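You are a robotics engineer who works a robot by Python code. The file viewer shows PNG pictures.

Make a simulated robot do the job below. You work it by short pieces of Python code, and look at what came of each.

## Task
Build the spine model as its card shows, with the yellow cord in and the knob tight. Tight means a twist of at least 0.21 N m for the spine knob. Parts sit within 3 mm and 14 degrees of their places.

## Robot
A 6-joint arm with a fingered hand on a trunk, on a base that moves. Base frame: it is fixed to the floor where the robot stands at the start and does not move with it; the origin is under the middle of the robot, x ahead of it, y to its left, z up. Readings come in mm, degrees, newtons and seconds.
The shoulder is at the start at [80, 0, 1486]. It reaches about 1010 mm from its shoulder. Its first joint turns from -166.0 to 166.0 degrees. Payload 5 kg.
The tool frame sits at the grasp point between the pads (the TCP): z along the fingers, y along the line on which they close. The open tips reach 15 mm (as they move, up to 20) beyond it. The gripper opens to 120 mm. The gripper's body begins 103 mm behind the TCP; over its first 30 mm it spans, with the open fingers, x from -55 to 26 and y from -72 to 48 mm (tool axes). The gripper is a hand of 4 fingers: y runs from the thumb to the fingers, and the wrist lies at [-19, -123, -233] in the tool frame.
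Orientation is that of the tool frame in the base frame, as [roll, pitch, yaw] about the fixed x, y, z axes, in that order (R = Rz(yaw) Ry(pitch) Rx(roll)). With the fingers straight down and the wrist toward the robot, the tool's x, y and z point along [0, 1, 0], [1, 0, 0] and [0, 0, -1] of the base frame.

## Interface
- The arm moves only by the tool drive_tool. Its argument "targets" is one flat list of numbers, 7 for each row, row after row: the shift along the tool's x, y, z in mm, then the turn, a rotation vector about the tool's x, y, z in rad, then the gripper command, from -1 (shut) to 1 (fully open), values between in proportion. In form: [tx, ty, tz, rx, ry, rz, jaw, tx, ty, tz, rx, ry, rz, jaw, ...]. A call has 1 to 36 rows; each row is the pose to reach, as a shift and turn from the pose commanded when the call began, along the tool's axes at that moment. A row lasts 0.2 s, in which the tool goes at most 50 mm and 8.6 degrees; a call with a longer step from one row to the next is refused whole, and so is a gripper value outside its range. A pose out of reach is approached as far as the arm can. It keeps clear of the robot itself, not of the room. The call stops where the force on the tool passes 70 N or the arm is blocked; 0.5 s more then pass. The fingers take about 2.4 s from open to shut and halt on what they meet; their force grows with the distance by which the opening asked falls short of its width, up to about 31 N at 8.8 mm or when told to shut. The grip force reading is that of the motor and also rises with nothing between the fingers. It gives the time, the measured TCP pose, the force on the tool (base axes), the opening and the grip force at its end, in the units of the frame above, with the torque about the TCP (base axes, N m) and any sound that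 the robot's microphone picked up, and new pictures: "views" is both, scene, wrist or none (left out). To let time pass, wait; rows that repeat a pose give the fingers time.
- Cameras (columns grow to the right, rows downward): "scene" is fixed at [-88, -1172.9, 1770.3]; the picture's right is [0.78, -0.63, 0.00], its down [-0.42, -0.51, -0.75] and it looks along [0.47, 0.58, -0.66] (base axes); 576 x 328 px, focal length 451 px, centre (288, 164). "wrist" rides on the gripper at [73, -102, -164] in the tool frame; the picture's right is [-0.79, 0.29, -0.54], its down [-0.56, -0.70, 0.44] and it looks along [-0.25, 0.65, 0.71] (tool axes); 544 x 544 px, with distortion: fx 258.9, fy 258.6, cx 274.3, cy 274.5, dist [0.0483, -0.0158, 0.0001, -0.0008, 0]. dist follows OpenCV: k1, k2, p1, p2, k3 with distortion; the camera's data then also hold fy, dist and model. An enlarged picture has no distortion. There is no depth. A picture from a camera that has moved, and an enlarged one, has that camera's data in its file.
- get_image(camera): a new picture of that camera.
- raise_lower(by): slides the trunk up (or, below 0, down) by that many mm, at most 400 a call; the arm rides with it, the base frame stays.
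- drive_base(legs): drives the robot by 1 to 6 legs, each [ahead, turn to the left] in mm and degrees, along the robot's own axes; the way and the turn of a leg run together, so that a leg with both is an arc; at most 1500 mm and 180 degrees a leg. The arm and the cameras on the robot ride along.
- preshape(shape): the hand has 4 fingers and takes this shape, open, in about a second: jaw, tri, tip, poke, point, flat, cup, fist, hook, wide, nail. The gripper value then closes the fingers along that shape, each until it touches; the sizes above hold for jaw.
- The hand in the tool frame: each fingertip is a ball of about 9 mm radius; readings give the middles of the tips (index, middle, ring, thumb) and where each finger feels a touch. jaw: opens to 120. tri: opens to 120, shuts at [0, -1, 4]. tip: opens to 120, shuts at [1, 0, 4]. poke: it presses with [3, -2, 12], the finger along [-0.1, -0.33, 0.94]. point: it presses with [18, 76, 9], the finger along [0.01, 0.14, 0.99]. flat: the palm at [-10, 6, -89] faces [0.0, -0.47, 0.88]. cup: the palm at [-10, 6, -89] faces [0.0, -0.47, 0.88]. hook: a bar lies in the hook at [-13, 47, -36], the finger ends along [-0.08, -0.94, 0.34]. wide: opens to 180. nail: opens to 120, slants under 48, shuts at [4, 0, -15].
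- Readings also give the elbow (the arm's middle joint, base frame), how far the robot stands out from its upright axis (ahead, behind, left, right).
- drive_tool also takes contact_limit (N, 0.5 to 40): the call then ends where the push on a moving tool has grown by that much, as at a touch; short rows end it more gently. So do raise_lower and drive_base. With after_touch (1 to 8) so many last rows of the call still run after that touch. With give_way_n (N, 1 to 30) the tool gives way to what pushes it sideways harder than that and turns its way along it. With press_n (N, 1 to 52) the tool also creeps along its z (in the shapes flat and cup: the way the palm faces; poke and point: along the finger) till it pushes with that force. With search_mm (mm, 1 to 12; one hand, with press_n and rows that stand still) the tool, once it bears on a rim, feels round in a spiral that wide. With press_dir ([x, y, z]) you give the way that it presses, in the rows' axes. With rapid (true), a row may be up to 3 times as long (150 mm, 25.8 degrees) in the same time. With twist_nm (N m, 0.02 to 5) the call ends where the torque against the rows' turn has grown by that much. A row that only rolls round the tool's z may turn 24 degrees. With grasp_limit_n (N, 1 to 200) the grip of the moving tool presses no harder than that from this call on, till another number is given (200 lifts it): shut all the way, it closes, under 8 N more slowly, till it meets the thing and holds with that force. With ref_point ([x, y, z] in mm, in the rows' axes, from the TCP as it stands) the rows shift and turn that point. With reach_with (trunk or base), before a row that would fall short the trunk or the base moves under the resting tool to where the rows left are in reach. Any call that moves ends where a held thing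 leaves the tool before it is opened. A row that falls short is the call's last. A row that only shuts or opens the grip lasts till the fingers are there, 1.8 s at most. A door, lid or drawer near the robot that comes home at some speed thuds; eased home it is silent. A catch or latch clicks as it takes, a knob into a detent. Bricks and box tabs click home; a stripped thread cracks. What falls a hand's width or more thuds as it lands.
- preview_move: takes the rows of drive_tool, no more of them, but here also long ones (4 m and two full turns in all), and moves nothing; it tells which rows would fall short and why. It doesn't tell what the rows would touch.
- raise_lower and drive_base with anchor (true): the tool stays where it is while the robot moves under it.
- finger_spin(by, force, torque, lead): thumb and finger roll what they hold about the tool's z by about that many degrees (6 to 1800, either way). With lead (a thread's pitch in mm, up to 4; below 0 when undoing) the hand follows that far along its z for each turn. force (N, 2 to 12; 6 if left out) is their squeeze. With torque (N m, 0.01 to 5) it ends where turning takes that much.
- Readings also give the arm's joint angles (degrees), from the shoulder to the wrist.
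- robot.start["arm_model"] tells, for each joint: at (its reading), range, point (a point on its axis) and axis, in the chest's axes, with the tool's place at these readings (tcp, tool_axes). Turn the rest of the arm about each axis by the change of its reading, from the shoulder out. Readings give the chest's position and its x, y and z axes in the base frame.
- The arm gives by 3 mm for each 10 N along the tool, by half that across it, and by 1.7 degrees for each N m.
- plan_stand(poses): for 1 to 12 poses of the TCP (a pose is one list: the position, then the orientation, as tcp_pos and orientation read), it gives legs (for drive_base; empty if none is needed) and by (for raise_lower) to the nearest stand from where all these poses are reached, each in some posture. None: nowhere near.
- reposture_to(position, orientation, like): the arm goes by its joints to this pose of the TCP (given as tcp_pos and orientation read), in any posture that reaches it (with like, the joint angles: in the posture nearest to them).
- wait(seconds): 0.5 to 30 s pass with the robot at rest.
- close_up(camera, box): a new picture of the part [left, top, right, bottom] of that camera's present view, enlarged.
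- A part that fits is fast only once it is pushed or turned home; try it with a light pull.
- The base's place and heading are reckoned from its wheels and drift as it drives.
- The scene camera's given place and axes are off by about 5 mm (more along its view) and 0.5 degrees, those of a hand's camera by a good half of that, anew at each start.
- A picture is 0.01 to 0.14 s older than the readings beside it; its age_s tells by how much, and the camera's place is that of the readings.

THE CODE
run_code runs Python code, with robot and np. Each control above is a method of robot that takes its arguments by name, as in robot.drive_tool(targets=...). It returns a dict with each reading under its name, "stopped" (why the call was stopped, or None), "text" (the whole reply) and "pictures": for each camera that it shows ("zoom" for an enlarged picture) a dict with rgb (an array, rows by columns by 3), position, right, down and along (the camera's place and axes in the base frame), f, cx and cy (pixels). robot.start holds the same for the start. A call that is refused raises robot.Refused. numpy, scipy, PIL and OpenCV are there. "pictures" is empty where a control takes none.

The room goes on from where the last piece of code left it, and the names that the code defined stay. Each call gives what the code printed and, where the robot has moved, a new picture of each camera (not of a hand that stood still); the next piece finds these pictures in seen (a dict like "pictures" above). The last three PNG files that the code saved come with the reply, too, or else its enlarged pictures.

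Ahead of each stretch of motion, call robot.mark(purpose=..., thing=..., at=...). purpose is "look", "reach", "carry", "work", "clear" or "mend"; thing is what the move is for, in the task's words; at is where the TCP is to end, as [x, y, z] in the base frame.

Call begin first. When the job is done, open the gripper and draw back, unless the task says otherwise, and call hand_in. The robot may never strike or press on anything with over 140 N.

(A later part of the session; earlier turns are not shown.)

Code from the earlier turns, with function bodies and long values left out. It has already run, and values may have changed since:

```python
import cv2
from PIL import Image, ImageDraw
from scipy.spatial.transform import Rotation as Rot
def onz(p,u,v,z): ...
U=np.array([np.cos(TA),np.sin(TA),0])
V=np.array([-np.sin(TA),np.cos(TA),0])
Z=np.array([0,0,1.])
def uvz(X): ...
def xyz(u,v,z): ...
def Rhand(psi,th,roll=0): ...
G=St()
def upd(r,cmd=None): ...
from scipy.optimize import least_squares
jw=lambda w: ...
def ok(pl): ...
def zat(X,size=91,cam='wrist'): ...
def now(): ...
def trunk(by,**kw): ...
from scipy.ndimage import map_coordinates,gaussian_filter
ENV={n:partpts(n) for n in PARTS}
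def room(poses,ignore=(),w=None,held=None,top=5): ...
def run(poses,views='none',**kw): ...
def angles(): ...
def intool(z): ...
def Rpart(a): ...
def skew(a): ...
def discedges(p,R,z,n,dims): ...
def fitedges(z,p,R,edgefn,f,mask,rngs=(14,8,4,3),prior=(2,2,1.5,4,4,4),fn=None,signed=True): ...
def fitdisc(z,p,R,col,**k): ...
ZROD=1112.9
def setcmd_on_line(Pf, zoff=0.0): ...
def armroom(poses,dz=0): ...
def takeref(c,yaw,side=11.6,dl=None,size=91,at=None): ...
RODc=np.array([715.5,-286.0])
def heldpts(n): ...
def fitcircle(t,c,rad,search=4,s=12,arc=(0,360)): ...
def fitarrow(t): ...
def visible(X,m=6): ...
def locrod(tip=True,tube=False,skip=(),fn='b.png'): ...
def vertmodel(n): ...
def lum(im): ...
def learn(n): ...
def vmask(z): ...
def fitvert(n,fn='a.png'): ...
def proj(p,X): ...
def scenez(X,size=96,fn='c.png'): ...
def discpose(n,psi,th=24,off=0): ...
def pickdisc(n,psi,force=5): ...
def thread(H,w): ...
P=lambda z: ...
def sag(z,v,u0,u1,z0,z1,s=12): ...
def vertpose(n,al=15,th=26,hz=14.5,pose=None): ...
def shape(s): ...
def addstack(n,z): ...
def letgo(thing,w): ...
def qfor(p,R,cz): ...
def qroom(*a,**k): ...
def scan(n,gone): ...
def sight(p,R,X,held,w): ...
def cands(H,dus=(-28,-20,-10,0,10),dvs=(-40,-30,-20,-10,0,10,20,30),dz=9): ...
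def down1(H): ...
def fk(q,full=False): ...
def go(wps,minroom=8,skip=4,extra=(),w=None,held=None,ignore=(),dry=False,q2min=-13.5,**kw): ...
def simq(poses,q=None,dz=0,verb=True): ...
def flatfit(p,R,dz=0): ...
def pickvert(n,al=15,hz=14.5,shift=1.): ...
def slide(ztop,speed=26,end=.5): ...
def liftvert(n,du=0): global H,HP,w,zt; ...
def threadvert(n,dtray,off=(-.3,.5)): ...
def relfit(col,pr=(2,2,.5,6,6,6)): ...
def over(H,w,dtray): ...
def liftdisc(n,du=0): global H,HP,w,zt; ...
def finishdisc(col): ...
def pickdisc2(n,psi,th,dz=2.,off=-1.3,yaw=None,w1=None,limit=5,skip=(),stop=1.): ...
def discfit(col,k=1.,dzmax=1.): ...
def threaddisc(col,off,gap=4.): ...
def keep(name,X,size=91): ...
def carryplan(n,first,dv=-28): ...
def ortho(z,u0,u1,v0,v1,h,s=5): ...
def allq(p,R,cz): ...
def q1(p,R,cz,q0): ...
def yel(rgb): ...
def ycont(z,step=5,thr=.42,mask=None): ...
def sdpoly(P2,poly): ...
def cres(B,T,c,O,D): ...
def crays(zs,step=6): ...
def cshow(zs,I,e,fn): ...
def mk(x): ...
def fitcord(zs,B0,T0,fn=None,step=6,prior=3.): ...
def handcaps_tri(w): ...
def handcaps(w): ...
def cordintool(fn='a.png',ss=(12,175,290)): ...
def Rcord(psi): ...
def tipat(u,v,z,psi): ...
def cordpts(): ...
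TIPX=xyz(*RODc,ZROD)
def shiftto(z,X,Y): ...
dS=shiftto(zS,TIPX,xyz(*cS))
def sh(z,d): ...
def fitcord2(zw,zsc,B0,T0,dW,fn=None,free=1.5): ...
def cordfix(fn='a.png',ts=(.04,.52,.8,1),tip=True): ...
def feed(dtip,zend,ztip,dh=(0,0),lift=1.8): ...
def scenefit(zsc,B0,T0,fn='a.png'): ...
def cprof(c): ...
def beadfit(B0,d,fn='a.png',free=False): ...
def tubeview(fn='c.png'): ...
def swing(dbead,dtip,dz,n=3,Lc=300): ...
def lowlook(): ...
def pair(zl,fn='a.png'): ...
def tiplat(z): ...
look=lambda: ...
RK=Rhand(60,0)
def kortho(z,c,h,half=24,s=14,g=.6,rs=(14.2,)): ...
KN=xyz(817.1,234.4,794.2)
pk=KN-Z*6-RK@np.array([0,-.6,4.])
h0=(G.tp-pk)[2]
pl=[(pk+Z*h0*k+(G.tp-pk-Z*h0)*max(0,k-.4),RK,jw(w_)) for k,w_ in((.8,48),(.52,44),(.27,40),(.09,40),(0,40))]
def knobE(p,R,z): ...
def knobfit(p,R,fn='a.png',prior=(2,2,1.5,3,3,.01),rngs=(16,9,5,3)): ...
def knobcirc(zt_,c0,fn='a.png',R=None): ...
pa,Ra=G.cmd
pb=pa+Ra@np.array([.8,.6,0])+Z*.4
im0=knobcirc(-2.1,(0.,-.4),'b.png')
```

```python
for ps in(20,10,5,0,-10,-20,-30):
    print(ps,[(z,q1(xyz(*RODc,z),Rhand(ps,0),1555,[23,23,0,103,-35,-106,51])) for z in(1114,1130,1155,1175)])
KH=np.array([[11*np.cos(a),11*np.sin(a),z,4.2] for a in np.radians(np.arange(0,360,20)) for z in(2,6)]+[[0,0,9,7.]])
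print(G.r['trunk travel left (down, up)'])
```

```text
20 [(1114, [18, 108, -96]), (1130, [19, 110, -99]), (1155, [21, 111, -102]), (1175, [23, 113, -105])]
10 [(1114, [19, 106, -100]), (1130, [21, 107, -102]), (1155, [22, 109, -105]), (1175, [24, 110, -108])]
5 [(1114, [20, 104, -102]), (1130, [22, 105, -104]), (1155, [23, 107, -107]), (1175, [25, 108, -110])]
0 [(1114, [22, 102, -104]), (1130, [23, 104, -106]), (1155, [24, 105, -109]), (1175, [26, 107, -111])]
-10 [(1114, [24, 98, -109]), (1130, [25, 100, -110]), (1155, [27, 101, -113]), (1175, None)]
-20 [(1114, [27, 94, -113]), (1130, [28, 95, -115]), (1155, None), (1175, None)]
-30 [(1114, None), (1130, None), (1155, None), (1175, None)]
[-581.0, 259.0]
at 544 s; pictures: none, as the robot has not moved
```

```python
trunk(255)
RN=Rhand(10,0);kp=np.array([.9,1.,-2.3]);ph=xyz(*RODc,ZROD+18+26)-RN@kp
wps=[(xyz(790,40,1130),Rhand(42,0),-1,90),(xyz(728,-220,1165),Rhand(16,0),-1,40),(ph,RN,-1)]
if G.r['width']>24 and go(wps,held=KH,w=28,minroom=6,skip=0):
    now();angles();im1=knobcirc(-2.1,(0.,-.4),'a.png')
    G.z1=zat(TIPX,91);im=cv2.resize(G.z1['rgb'],None,fx=2,fy=2,interpolation=cv2.INTER_CUBIC);uv=proj(G.z1,TIPX)[0]*2;cv2.drawMarker(im,(int(uv[0]),int(uv[1])),(255,0,255),0,14,1);Image.fromarray(im).save('b.png')
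    scenez(xyz(*RODc,1128),70,'c.png')
```

```text
t 547.9 uvz [ 818.9  233.9 1083. ] ori [-179.5, 0.2, 39.8] F [-0.1, 0.8, 0.0] T [0.03, -0.02, 0.02] w 26.5 gf 7.4 q [-28.7, 24.0, 0.0, 92.7, -30.8, -94.7, 49.8] stopped None
    fingertips: [[0.9, 21.9, 4.7], [-10.4, -2.8, -69.4], [-32.9, -6.4, -77.9], [0.0, -21.5, 2.6]]
    touch: [[-1.2, 14.6, 5.4], -, -, [1.6, -15.0, 2.9]]
chest [ 165.5   30.4 1557. ]
rows 16 ikerr 0.0 maxstep 4.6 min [ -28.    17.5    0.    94.   -32.4 -108.3   39.3] max [ 24.6  23.2   0.  114.9 -30.8 -94.9  49.8] end [  24.6   22.2    0.   108.6  -30.8 -105.2   40.1]
arm room [('cord', (199, 15)), ('stack', (201, 15)), ('rod', (218, 15))]
room [('cord', (24.7, 'held', 44)), ('rod', (25.1, 'held', 44)), ('stack', (41.4, 'held', 44)), ('card', (151.9, 'index', 36)), ('forks', (278.1, 'held', 0))]
t 551.4 uvz [ 716.3 -284.8 1151.7] ori [-179.9, 0.3, -10.2] F [0.7, 0.1, -0.8] T [-0.02, -0.01, 0.01] w 25.3 gf 6.7 q [24.3, 22.6, 0.0, 108.3, -31.0, -105.5, 40.1] stopped None
    fingertips: [[0.9, 21.9, 4.7], [-11.0, -3.5, -69.6], [-32.3, -5.5, -78.1], [1.2, -21.9, 3.2]]
    touch: [[-1.7, 16.1, 5.1], -, -, [2.1, -13.8, 2.6]]
    joints allow a turn about the tool's z of: [20.0, -120.0]
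cmd [ 714.4 -285.2 1154.6] read [ 716.3 -284.8 1151.7] cam [ 716.6 -285.  1153. ] rot cam-cmd [0.13, 0.31, 0.07]
index normal down deg 3.4 len 6.4 contact rel tcp [  1.1 -16.1  -5.1]
thumb normal down deg -4.1 len 8.2 contact rel tcp [-0.4 14.  -2.6]
at 551 s; pictures: scene, wrist, a.png, b.png, c.png
```

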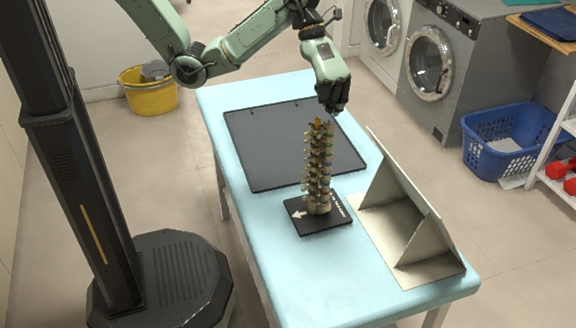

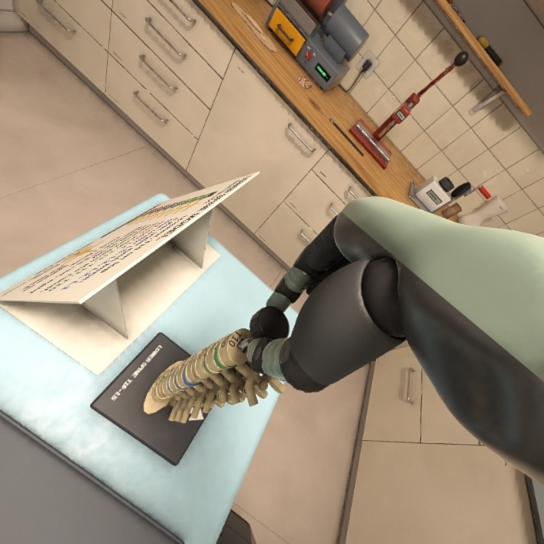

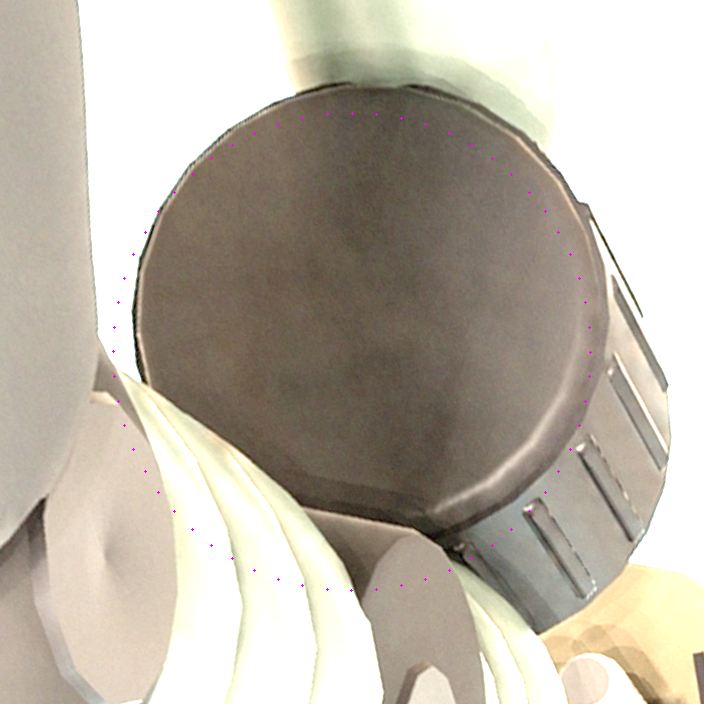

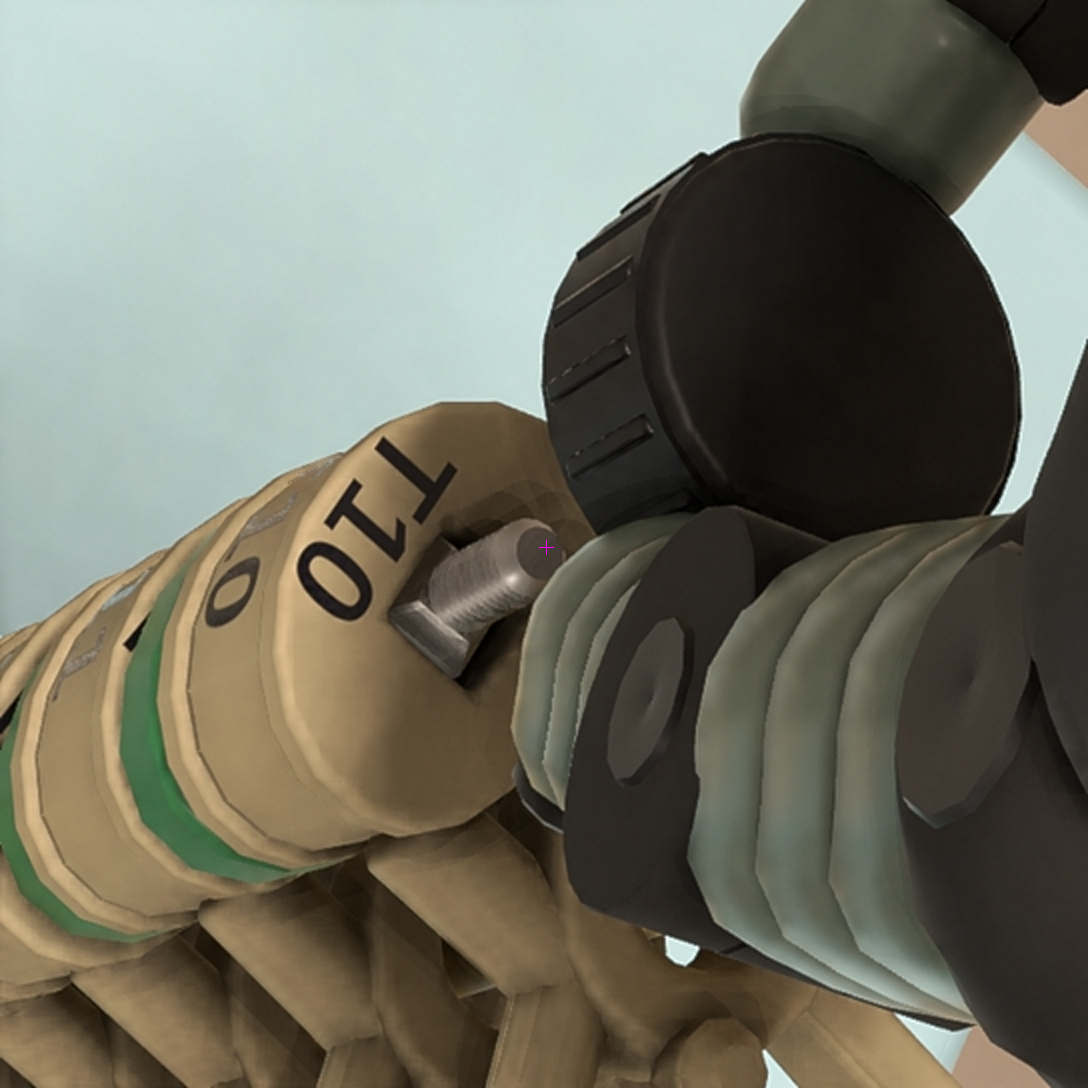

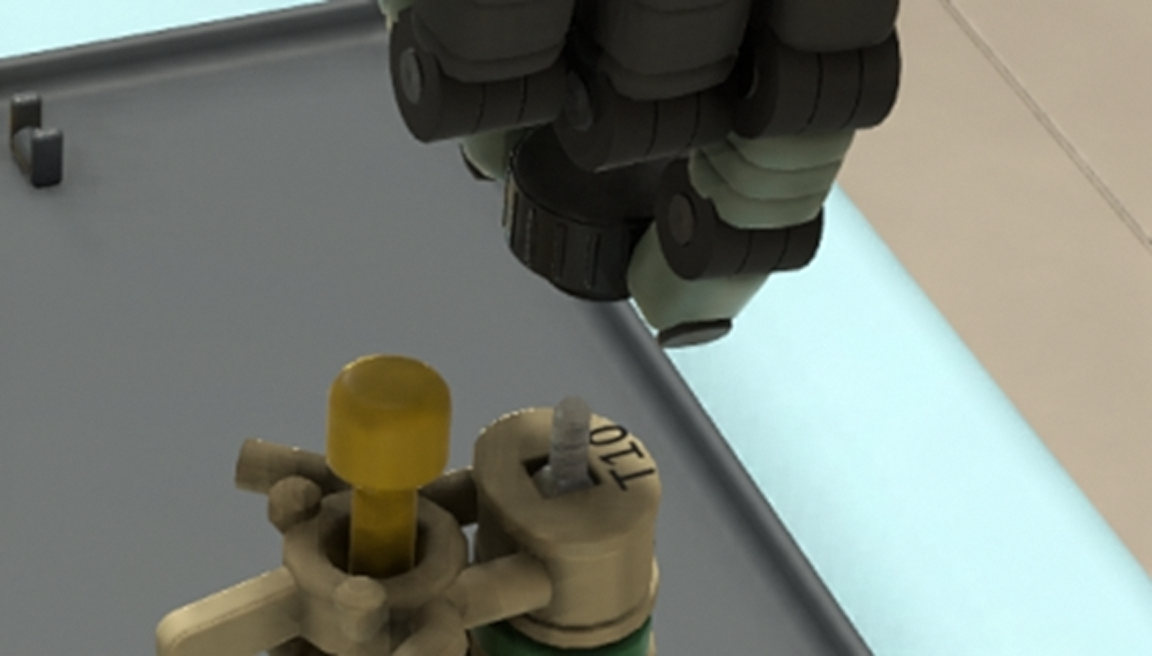

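```python
zSk=zat(xyz(*RODc,1128),64,'scene')
cW,im2=fitcircle(G.z1,uvz(onz(G.z1,539/2,551/2,ZROD)),2.05,search=.7);dW=shiftto(G.z1,TIPX,xyz(*cW));print('wrist tip',cW,uvz(dW))
zS9=zat(xyz(*RODc,1128),64,'scene');uv=proj(sh(zS9,dS),TIPX)[0];print(uv)
def arcs(spec):
    X=[];T=[]
    for r_,h,a1,a2 in spec:
        for a in np.radians(np.arange(a1,a2,3)): X.append((r_*np.cos(a),r_*np.sin(a),h));T.append((-np.sin(a),np.cos(a),0))
    return np.array(X,float),np.array(T,float)
def specs(rb,hk,hb): return [[(14.92,0,135,345),(14.92,-hk,-8,78)],[(14.92,-hk,160,208),(rb,-hb,205,272),(14.92,0,125,160)]]
def knob2(zw,zs,p0,dW,fn='a.png',sp=specs,shape0=(10,12,18),fixshape=False):
    rd=TIPX-zw['position'];rd/=np.linalg.norm(rd);R0k=Rpart(0);fs_=[gaussian_filter(np.log(z['rgb'].astype(float).mean(2)+8),.9) for z in(zw,zs)]
    def model(x):
        R=Rot.from_rotvec(np.radians(U*x[3]+V*x[4])).as_matrix()@R0k;p=p0+U*x[0]+V*x[1]+Z*x[2];cams=[sh(zw,dW+rd*x[5]),sh(zs,dS)];out=[]
        for c,s in zip(cams,sp(shape0[0]+x[6],shape0[1]+x[7],shape0[2]+x[8])):
            X,T=arcs(s);uv=proj(c,p+X@R.T);t=proj(c,p+(X+.1*T)@R.T)-uv;t/=np.linalg.norm(t,axis=1)[:,None];out.append((uv,np.c_[t[:,1],-t[:,0]]))
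        return out,p,R
    x=np.zeros(9);pri=np.array([3,3,3,3,3,1.5,2,.4,.7]) if not fixshape else np.array([3,3,3,3,3,1.5,.01,.01,.01])
    for rg in(12,7,4,2.5):
        M,p,R=model(x);tg=[]
        for (uv,nr),f,k in zip(M,fs_,(1,.7)):
            s=np.arange(-rg*k-1,rg*k+1.01,.25);S=uv[:,None]+s[None,:,None]*nr[:,None]-.5;pr=map_coordinates(f,[S[...,1],S[...,0]],order=1,mode='nearest');g=pr[:,8:]-pr[:,:-8];s=s[4:-4]
            g=np.abs(g);j=g.argmax(1);st=g.max(1);tg.append((uv+s[j][:,None]*nr,nr,(st>.04)*1.))
        def res(x):
            M,_,_=model(x);e=np.concatenate([((uv-t)*nr).sum(1)*ok_*w_ for (uv,_),(t,nr,ok_),w_ in zip(M,tg,(1.,1.3))]);return np.r_[np.sign(e)*np.sqrt(np.log1p(e**2)),x/pri*1.5]
        x=least_squares(res,x).x
    M,p,R=model(x);ims=[]
    for (uv,_),z in zip(M,(zw,zs)):
        im=cv2.resize((255*(z['rgb']/255.)**.6).astype(np.uint8),None,fx=2,fy=2,interpolation=cv2.INTER_CUBIC)
        for q in uv: cv2.circle(im,(int(q[0]*2),int(q[1]*2)),1,(255,0,255),-1)
        c=(uv.mean(0)*2).astype(int);x0=np.clip(c[0]-325,0,im.shape[1]-650);y0=np.clip(c[1]-325,0,im.shape[0]-650);ims.append(im[y0:y0+650,x0:x0+650])
    Image.fromarray(np.hstack(ims)).save(fn);G.dl=dW+rd*x[5];G.wp=G.tp+G.dl;b=p-R@Z*(shape0[2]+x[8])
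    print('x',np.round(x,2).tolist(),'top',uvz(p),'bottom minus tip',uvz(b-TIPX),'dl',uvz(G.dl),'in tool',G.tR.T@(p-G.wp),'axis',np.round(np.degrees(uvz(R[:,2]*100)[:2]/100),1));return p,R,x
pK,RKn,xK=knob2(G.z1,zSk,G.tp+G.tR@np.array([1.1,1.5,-2.1])+dW,dW)
```

```text
wrist tip [ 715.7 -285.3 1112.9] [-0.1 -0.5  0.3]
[286.4 209.4]
x [0.29, -0.17, 0.72, 1.76, 0.57, -1.23, -0.87, 0.08, -0.0] top [ 718.2 -287.  1156.2] bottom minus tip [ 2.5 -0.5 25.3] dl [0.2 0.1 1.4] in tool [ 1.   2.2 -1.8] axis [ 0.6 -1.8]
at 551 s; pictures: a.png
```

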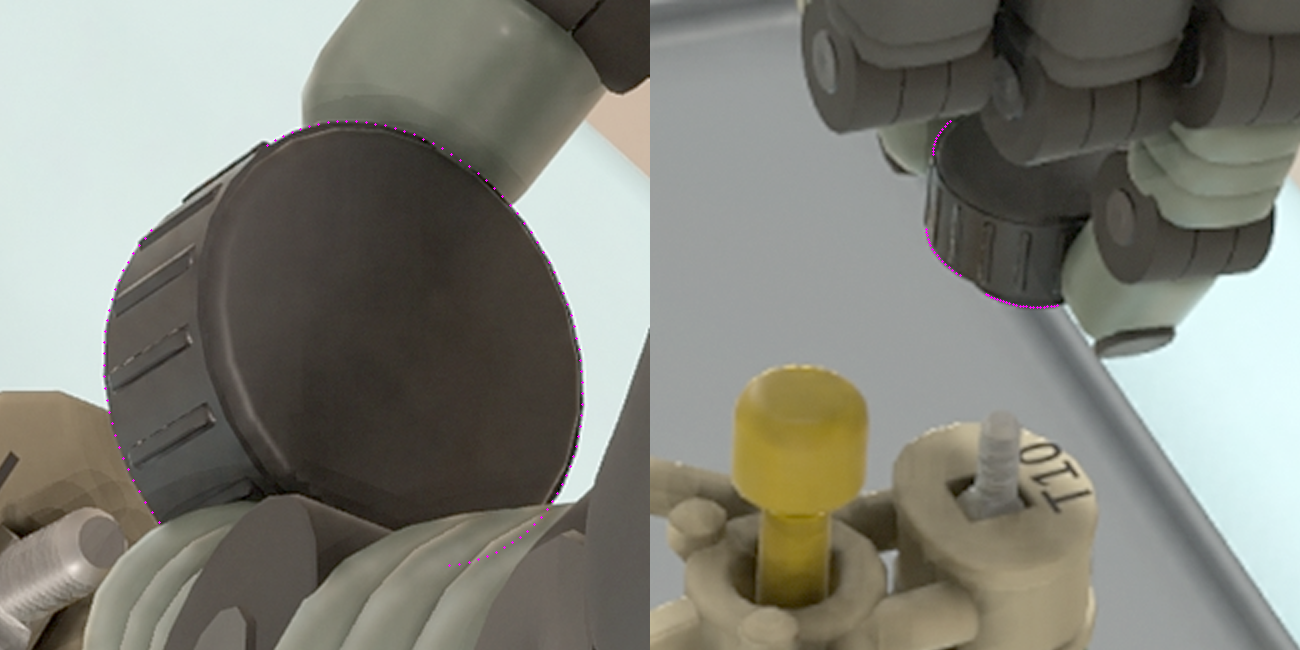

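```python
zref=sh(G.z1,G.dl);kin=G.tR.T@(pK-G.wp)
G.cmd=(G.wp.copy(),G.tR.copy());pa,Ra=G.cmd;d=-U*2.5+V*.5
robot.mark(purpose='carry',thing='black knob',at=list(pa+d-Z*28))
run([(pa+d*k-Z*h,Ra,-1) for k,h in((.5,4),(1,12),(1,19),(1,22.5))]);now();angles()
def labelshift(zw,fn='b.png'):
    A=ortho0(zref);B=ortho0(zw);T=A[20:-20,20:-20];r=cv2.matchTemplate(B,T,cv2.TM_CCOEFF_NORMED);_,mx,_,l=cv2.minMaxLoc(r);du,dv=(l[0]-20)/8,-(l[1]-20)/8
    Image.fromarray(cv2.resize(np.hstack([A,B]),None,fx=3,fy=3)).save(fn);print('label seen shifted by',du,dv,round(mx,2));return -(U*du+V*dv)
def ortho0(z):
    uu,vv=np.meshgrid(np.arange(719.5,732.5,1/8),np.arange(-270,-289,-1/8));X=uu.reshape(-1,1)*U+vv.reshape(-1,1)*V+1099*Z;q=proj(z,X).reshape(*uu.shape,2).astype(np.float32)-.5
    return cv2.cvtColor(cv2.remap(z['rgb'],q[...,0],q[...,1],cv2.INTER_CUBIC),cv2.COLOR_RGB2GRAY)
zw=zat(xyz(*RODc,1118),100);dW2=G.dl+labelshift(sh(zw,G.dl));print(uvz(dW2))
zSk=zat(xyz(*RODc,1120),64,'scene')
pK,RKn,xK=knob2(zw,zSk,G.tp+dW2+G.tR@kin,dW2,shape0=(9.13,12.08,18),fixshape=True)
```

```text
t 552.6 uvz [ 712.5 -285.2 1133.3] ori [-180.0, 0.3, -10.2] F [0.3, -0.2, -1.0] T [-0.04, 0.01, -0.04] w 25.3 gf 6.9 q [24.5, 20.5, 0.0, 107.4, -30.6, -102.9, 41.4] stopped None
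    fingertips: [[0.9, 21.9, 4.7], [-11.0, -3.5, -69.6], [-32.3, -5.5, -78.1], [1.2, -21.9, 3.2]]
    touch: [[-1.3, 16.8, 5.2], -, -, [1.9, -13.5, 3.8]]
    joints allow a turn about the tool's z of: [30.0, -130.0]
cmd [ 714.3 -284.5 1131.9] read [ 712.5 -285.2 1133.3] cam [ 713.8 -286.  1133.7] rot cam-cmd [-0.11, -0.01, -0.02]
index normal down deg 5.0 len 5.6 contact rel tcp [  1.6 -16.8  -5.2]
thumb normal down deg 4.1 len 8.5 contact rel tcp [-0.5 13.6 -3.8]
label seen shifted by 0.875 -1.875 0.97
[-0.7  1.9  1.4]
x [-0.29, -0.89, -1.48, 0.95, 1.26, 1.15, 0.0, 0.0, 0.0] top [ 714.2 -287.  1135.4] bottom minus tip [-1.7 -0.7  4.5] dl [-1.   1.3  0.4] in tool [ 0.9  2.5 -1.2] axis [ 1.3 -0.9]
at 553 s; pictures: scene, wrist, b.png, a.png
```

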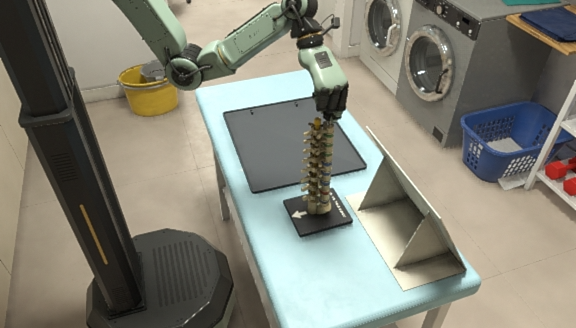

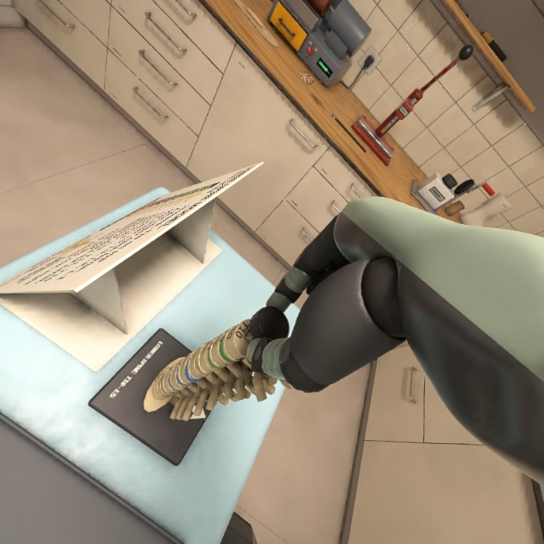

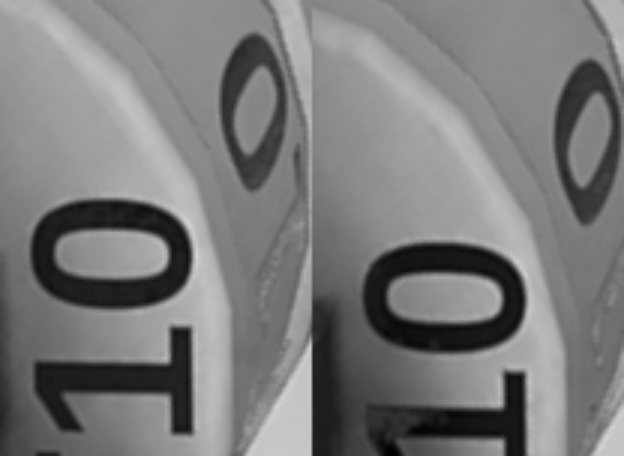

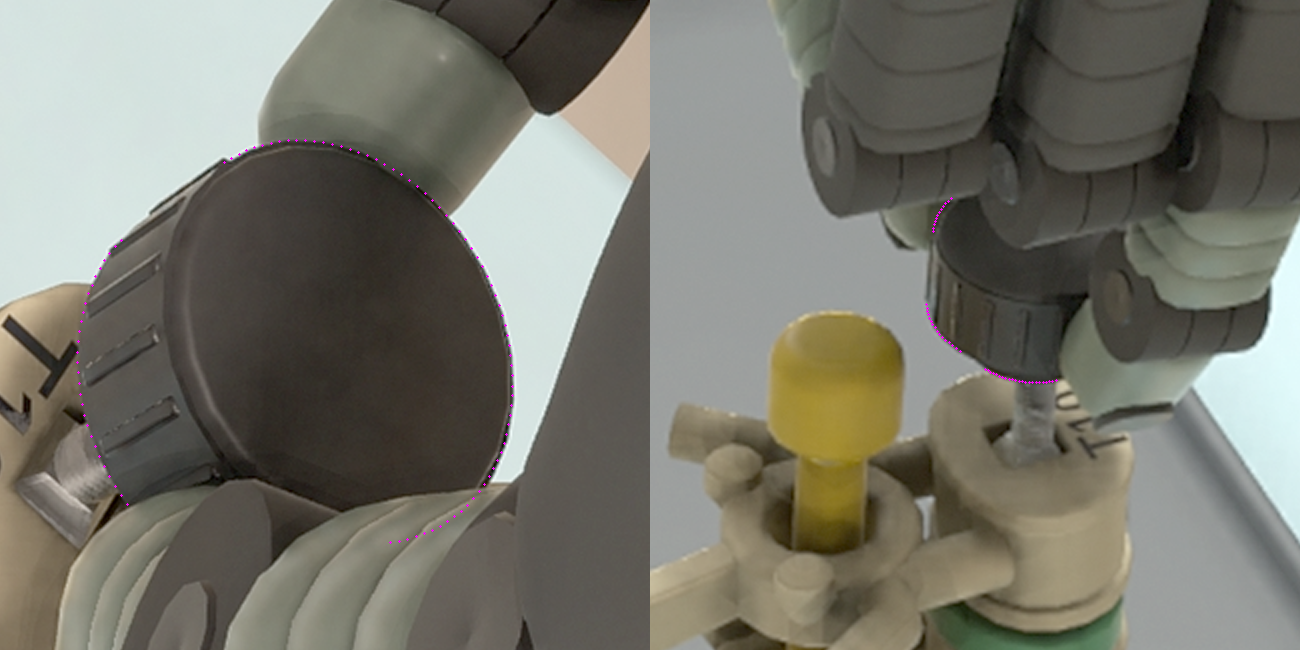

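```python
def knobnow():
    global pK,RKn,xK,kin
    now();zw=zat(xyz(*RODc,1116),100);dW2=G.dl+labelshift(sh(zw,G.dl));zSk=zat(xyz(*RODc,1118),64,'scene')
    pK,RKn,xK=knob2(zw,zSk,G.tp+dW2+G.tR@kin,dW2,shape0=(9.13,12.08,18),fixshape=True)
kin=G.tR.T@(pK-G.wp)
pa,Ra=G.cmd;run([(pa+U*1.5+V*.6-Z*1,Ra,-1),(pa+U*1.7+V*.7-Z*2,Ra,-1)]);knobnow()
```

```text
t 553.4 uvz [ 714.9 -284.3 1129. ] ori [-180.0, 0.3, -10.2] F [0.5, 0.1, -0.1] T [0.01, -0.01, 0.02] w 25.3 gf 7.2 q [24.2, 20.4, 0.0, 107.0, -30.7, -102.5, 41.9] stopped None
    fingertips: [[0.9, 21.9, 4.7], [-11.0, -3.5, -69.6], [-32.3, -5.5, -78.1], [1.2, -21.9, 3.2]]
    touch: [[-0.7, 16.1, 5.2], -, -, [2.1, -14.1, 3.0]]
    joints allow a turn about the tool's z of: [30.0, -130.0]
cmd [ 716.  -283.8 1129.9] read [ 714.9 -284.3 1129. ] cam [ 714.8 -284.7 1129.5] rot cam-cmd [-0.14, -0.08, -0.12]
label seen shifted by -0.25 0.5 0.93
x [0.19, 0.49, 0.84, 1.47, 0.91, -0.6, 0.0, -0.0, 0.0] top [ 715.6 -285.7 1132. ] bottom minus tip [-0.2  0.7  1.2] dl [-0.6  1.2  0.9] in tool [ 1.   2.4 -1.6] axis [ 0.9 -1.5]
at 553 s; pictures: scene, wrist, b.png, a.png
```

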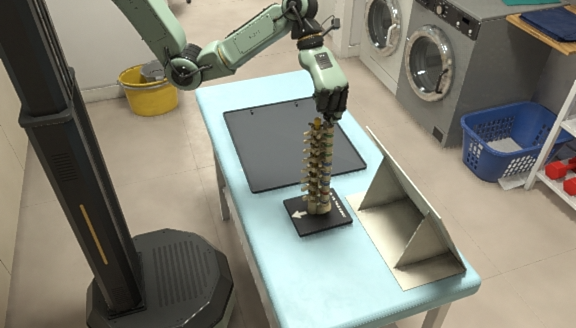

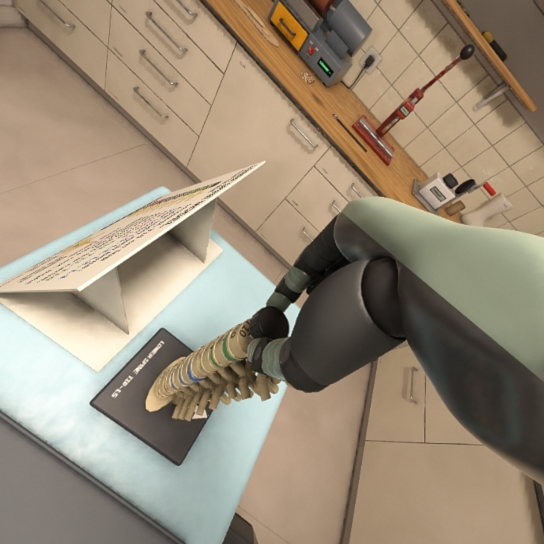

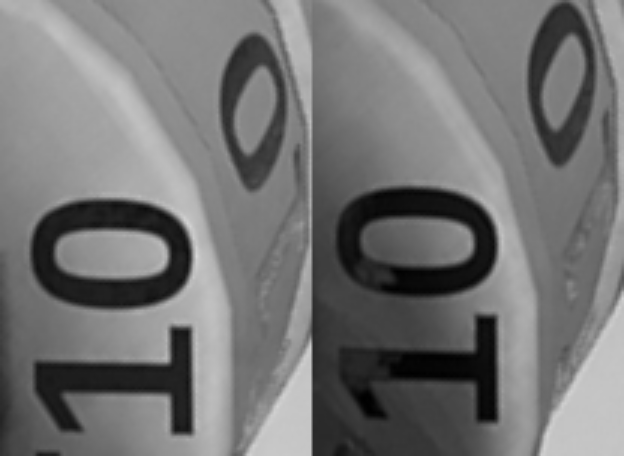

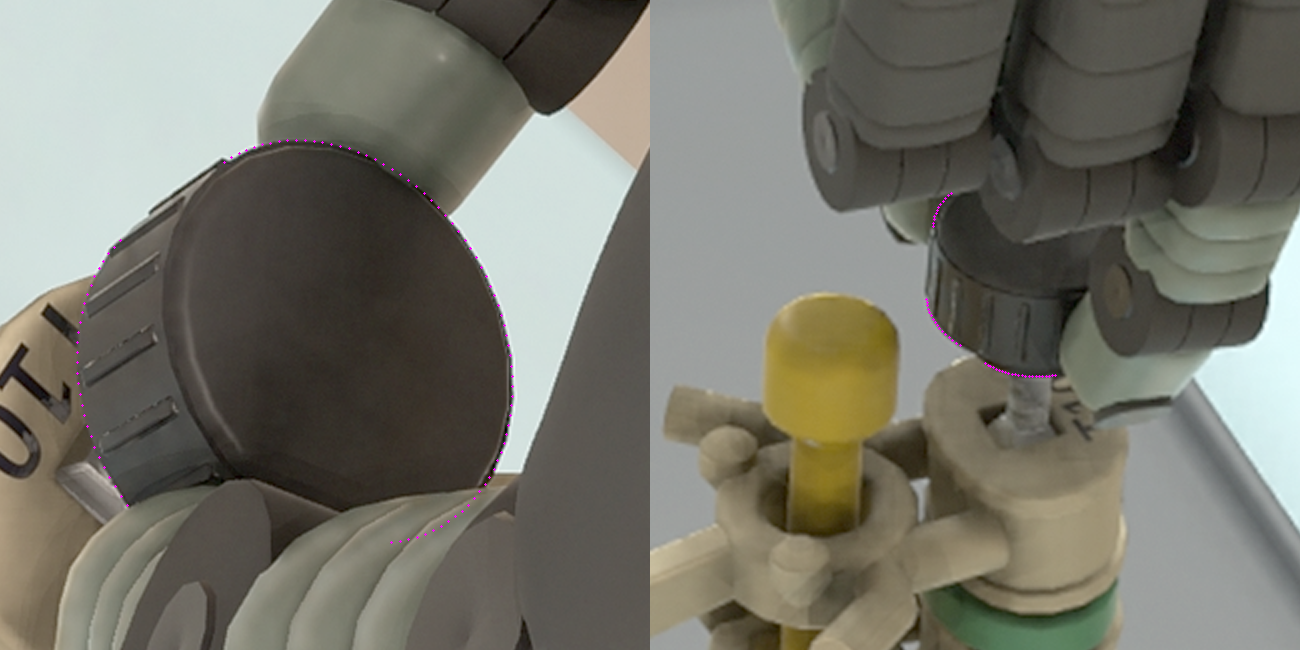

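```python
pa,Ra=G.cmd
r=run([(pa-V*.4-Z*h,Ra,-1) for h in np.arange(1.5,15.1,1.5)],contact_limit=2);angles();knobnow()
```

```text
t 555.6 uvz [ 713.7 -284.9 1120.4] ori [179.9, 0.3, -10.2] F [2.5, -1.7, -0.8] T [-0.04, 0.0, 0.04] w 25.2 gf 6.8 q [24.3, 19.6, 0.0, 106.3, -30.5, -101.2, 42.6] stopped stopped in row 8: the force on the tool changed by as much as was asked; the commanded pose now lies on the row's line, as far along as the tool got
    fingertips: [[0.9, 21.9, 4.7], [-11.5, -3.1, -68.9], [-32.3, -5.5, -78.1], [-0.4, -22.4, 2.4]]
    touch: [[-0.5, 15.7, 5.1], -, -, [1.5, -14.0, 2.9]]
    joints allow a turn about the tool's z of: [30.0, -130.0]
    stopped in row 8: the force on the tool changed by as much as was asked; the commanded pose now lies on the row's line, as far along as the tool got
index normal down deg 3.6 len 6.4 contact rel tcp [  2.2 -15.6  -5.1]
thumb normal down deg 3.3 len 8.6 contact rel tcp [-1.  14.  -2.9]
cmd [ 713.7 -284.9 1120.4] read [ 713.7 -284.9 1120.4] cam [ 714.2 -284.6 1120.3] rot cam-cmd [-0.2, -0.04, -0.08]
label seen shifted by -0.5 0.25 0.68
x [-0.07, 0.2, -0.25, -0.24, -0.85, 1.51, 0.0, -0.0, 0.0] top [ 715.4 -285.8 1122.2] bottom minus tip [ 0.1  0.1 -8.7] dl [-0.5  0.1 -0.3] in tool [ 1.4  1.6 -2.2] axis [-0.9  0.2]
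at 556 s; pictures: scene, wrist, b.png, a.png
```

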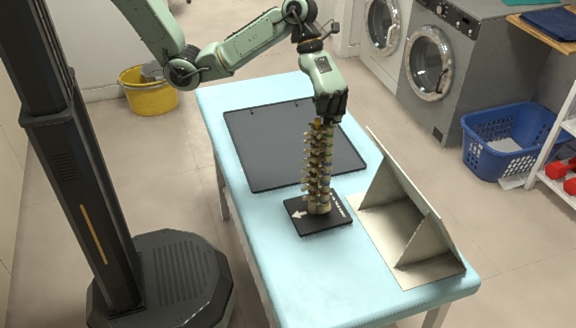

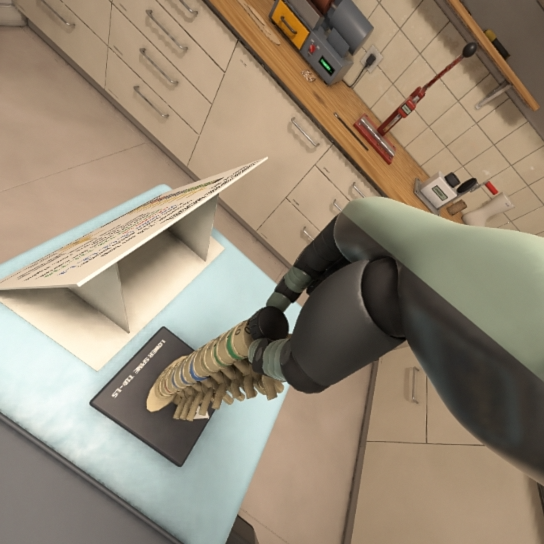

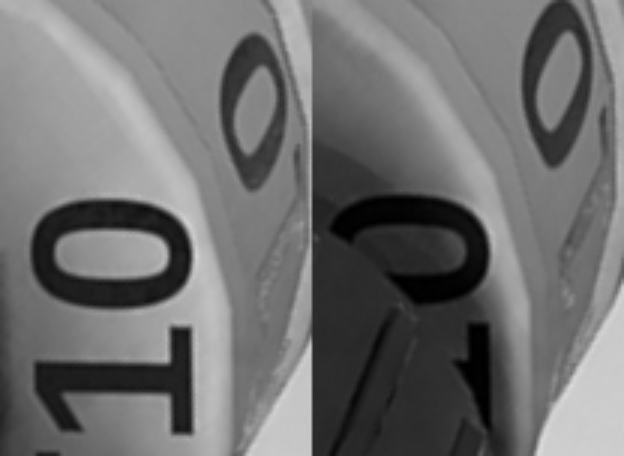

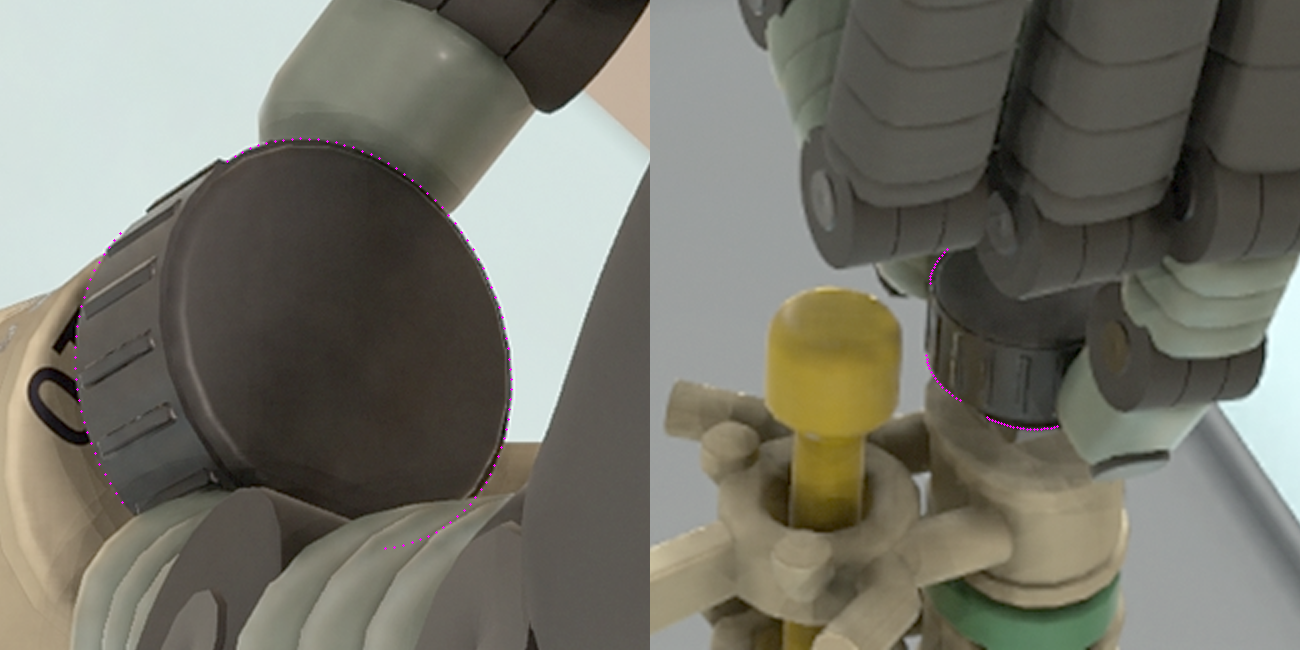

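```python
kin=G.tR.T@(pK-G.wp);pa,Ra=G.cmd;z0=pK[2]
robot.mark(purpose='work',thing='black knob',at=list(pa-Z*5))
r=run([(pa+U*.8-V*.2-Z*h,Ra,-1) for h in(.5,1.2,2,3,4)],contact_limit=2.5);angles();knobnow();print('sank',z0-pK[2])
```

```text
t 557.2 uvz [ 714.2 -285.  1118.9] ori [-180.0, 0.3, -10.2] F [0.6, 0.3, 1.6] T [0.0, -0.03, 0.02] w 24.9 gf 7.3 q [24.4, 19.8, 0.0, 106.0, -30.4, -101.1, 42.6] stopped stopped in row 5: the force on the tool changed by as much as was asked; the commanded pose now lies on the row's line, as far along as the tool got
    fingertips: [[0.9, 21.9, 4.7], [-11.5, -3.1, -68.9], [-32.3, -5.5, -78.1], [-0.4, -22.4, 2.4]]
    touch: [[0.3, 14.3, 4.4], -, -, [2.5, -16.1, 2.9]]
    joints allow a turn about the tool's z of: [30.0, -130.0]
    stopped in row 5: the force on the tool changed by as much as was asked; the commanded pose now lies on the row's line, as far along as the tool got
index normal down deg -2.3 len 7.6 contact rel tcp [  2.8 -14.   -4.4]
thumb normal down deg 4.2 len 7.0 contact rel tcp [-0.4 16.3 -2.9]
cmd [ 714.2 -285.  1118.9] read [ 714.2 -285.  1118.9] cam [ 714.2 -285.7 1119.9] rot cam-cmd [-0.09, -0.11, 0.02]
label seen shifted by -0.375 -0.375 0.68
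x [-0.29, 0.79, 0.26, -0.27, -0.7, -0.25, 0.0, -0.0, 0.0] top [ 715.5 -285.8 1122.1] bottom minus tip [ 0.2  0.2 -8.8] dl [-0.   0.6 -0.1] in tool [ 1.2  0.9 -2.3] axis [-0.7  0.3]
sank 0.12434046394082543
at 557 s; pictures: scene, wrist, b.png, a.png
```

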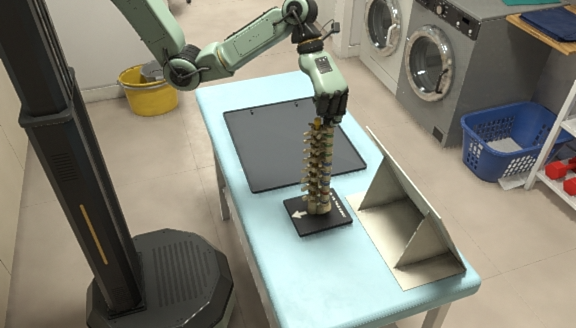

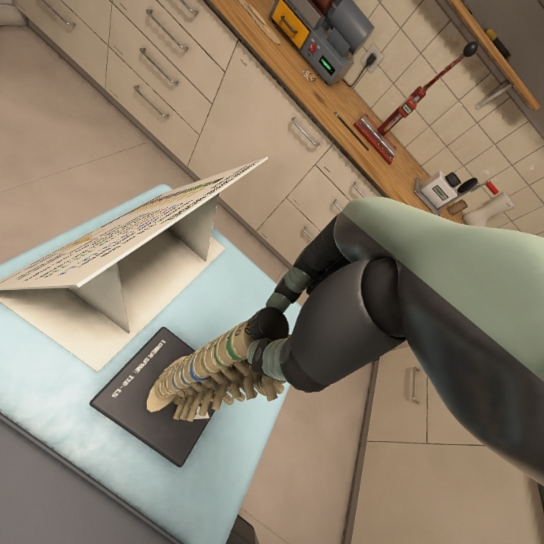

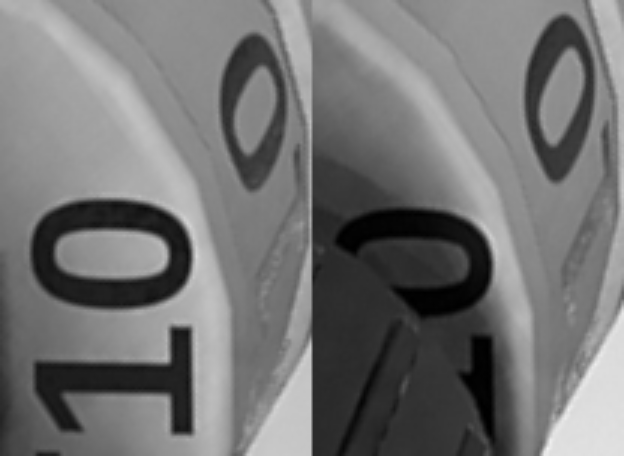

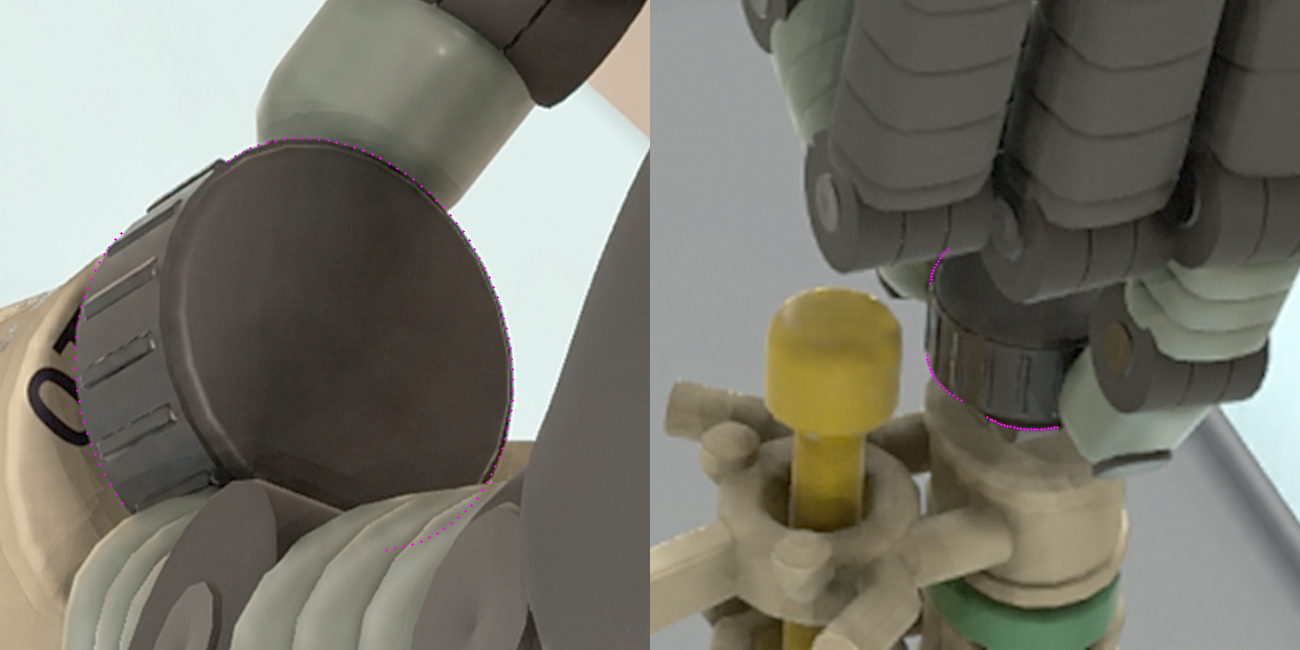

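```python
kin=G.tR.T@(pK-G.wp);z0=pK[2];zk0=zat(xyz(*RODc,1112),48,'scene')
r=robot.finger_spin(by=720,force=6,torque=.28,lead=1.0);print(r['text']);upd(r);G.jaw=jw(r['width'])
knobnow();print('sank',z0-pK[2])
zk1=zat(xyz(*RODc,1112),48,'scene');Image.fromarray(np.hstack([cv2.resize((255*(z['rgb'][:,100:476]/255.)**.6).astype(np.uint8),None,fx=2,fy=2,interpolation=cv2.INTER_CUBIC) for z in(zk0,zk1)])).save('c.png')
```

```text
time_s: 591.3
tcp_pos: [572.4, -515.7, 1117.7]
orientation: [-180.0, 0.3, -10.2]
contact_force: [-0.7, 0.1, -0.4]
ft_torque: [0.0, 0.01, -0.02]
width: 28.1
gripper_force: 0.1
shape: tip
fingertips: [[6.6, 25.0, 4.8], [-11.3, -2.5, -60.5], [-33.0, -6.1, -70.5], [-5.8, -25.5, 4.2]]
joint angles: [24.4, 19.7, 0.0, 105.8, -30.4, -100.8, 42.8]
elbow: [364.6, -179.5, 1184.8]
trunk travel left (down, up): [-834.0, 6.0]
robot x, y, heading: [162.3, -34.7, -21.0]
stands out: [620.0, 296.0, 338.0, 368.0]
chest position: [164.9, -29.3, 1555.5]
chest axes: [[0.9368, -0.3497, -0.0001], [0.3497, 0.9368, 0.0001], [0.0, -0.0001, 1.0]]
fingers rolled: 721.0
strokes: 17
cmd [ 715.8 -285.1 1117.7] read [ 715.8 -285.1 1117.7] cam [ 715.  -286.4 1117.5] rot cam-cmd [0.0, -0.08, -0.04]
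label seen shifted by 0.375 -1.0 0.49
x [-0.09, 0.65, 0.05, 0.7, -0.31, -0.67, 0.0, 0.0, -0.0] top [ 715.8 -284.8 1119.7] bottom minus tip [  0.4   1.4 -11.2] dl [-0.2  2.   0.4] in tool [ 0.9  0.5 -1.8] axis [-0.3 -0.7]
sank 2.3630452097311263
at 591 s; pictures: scene, wrist, b.png, a.png, c.png
```

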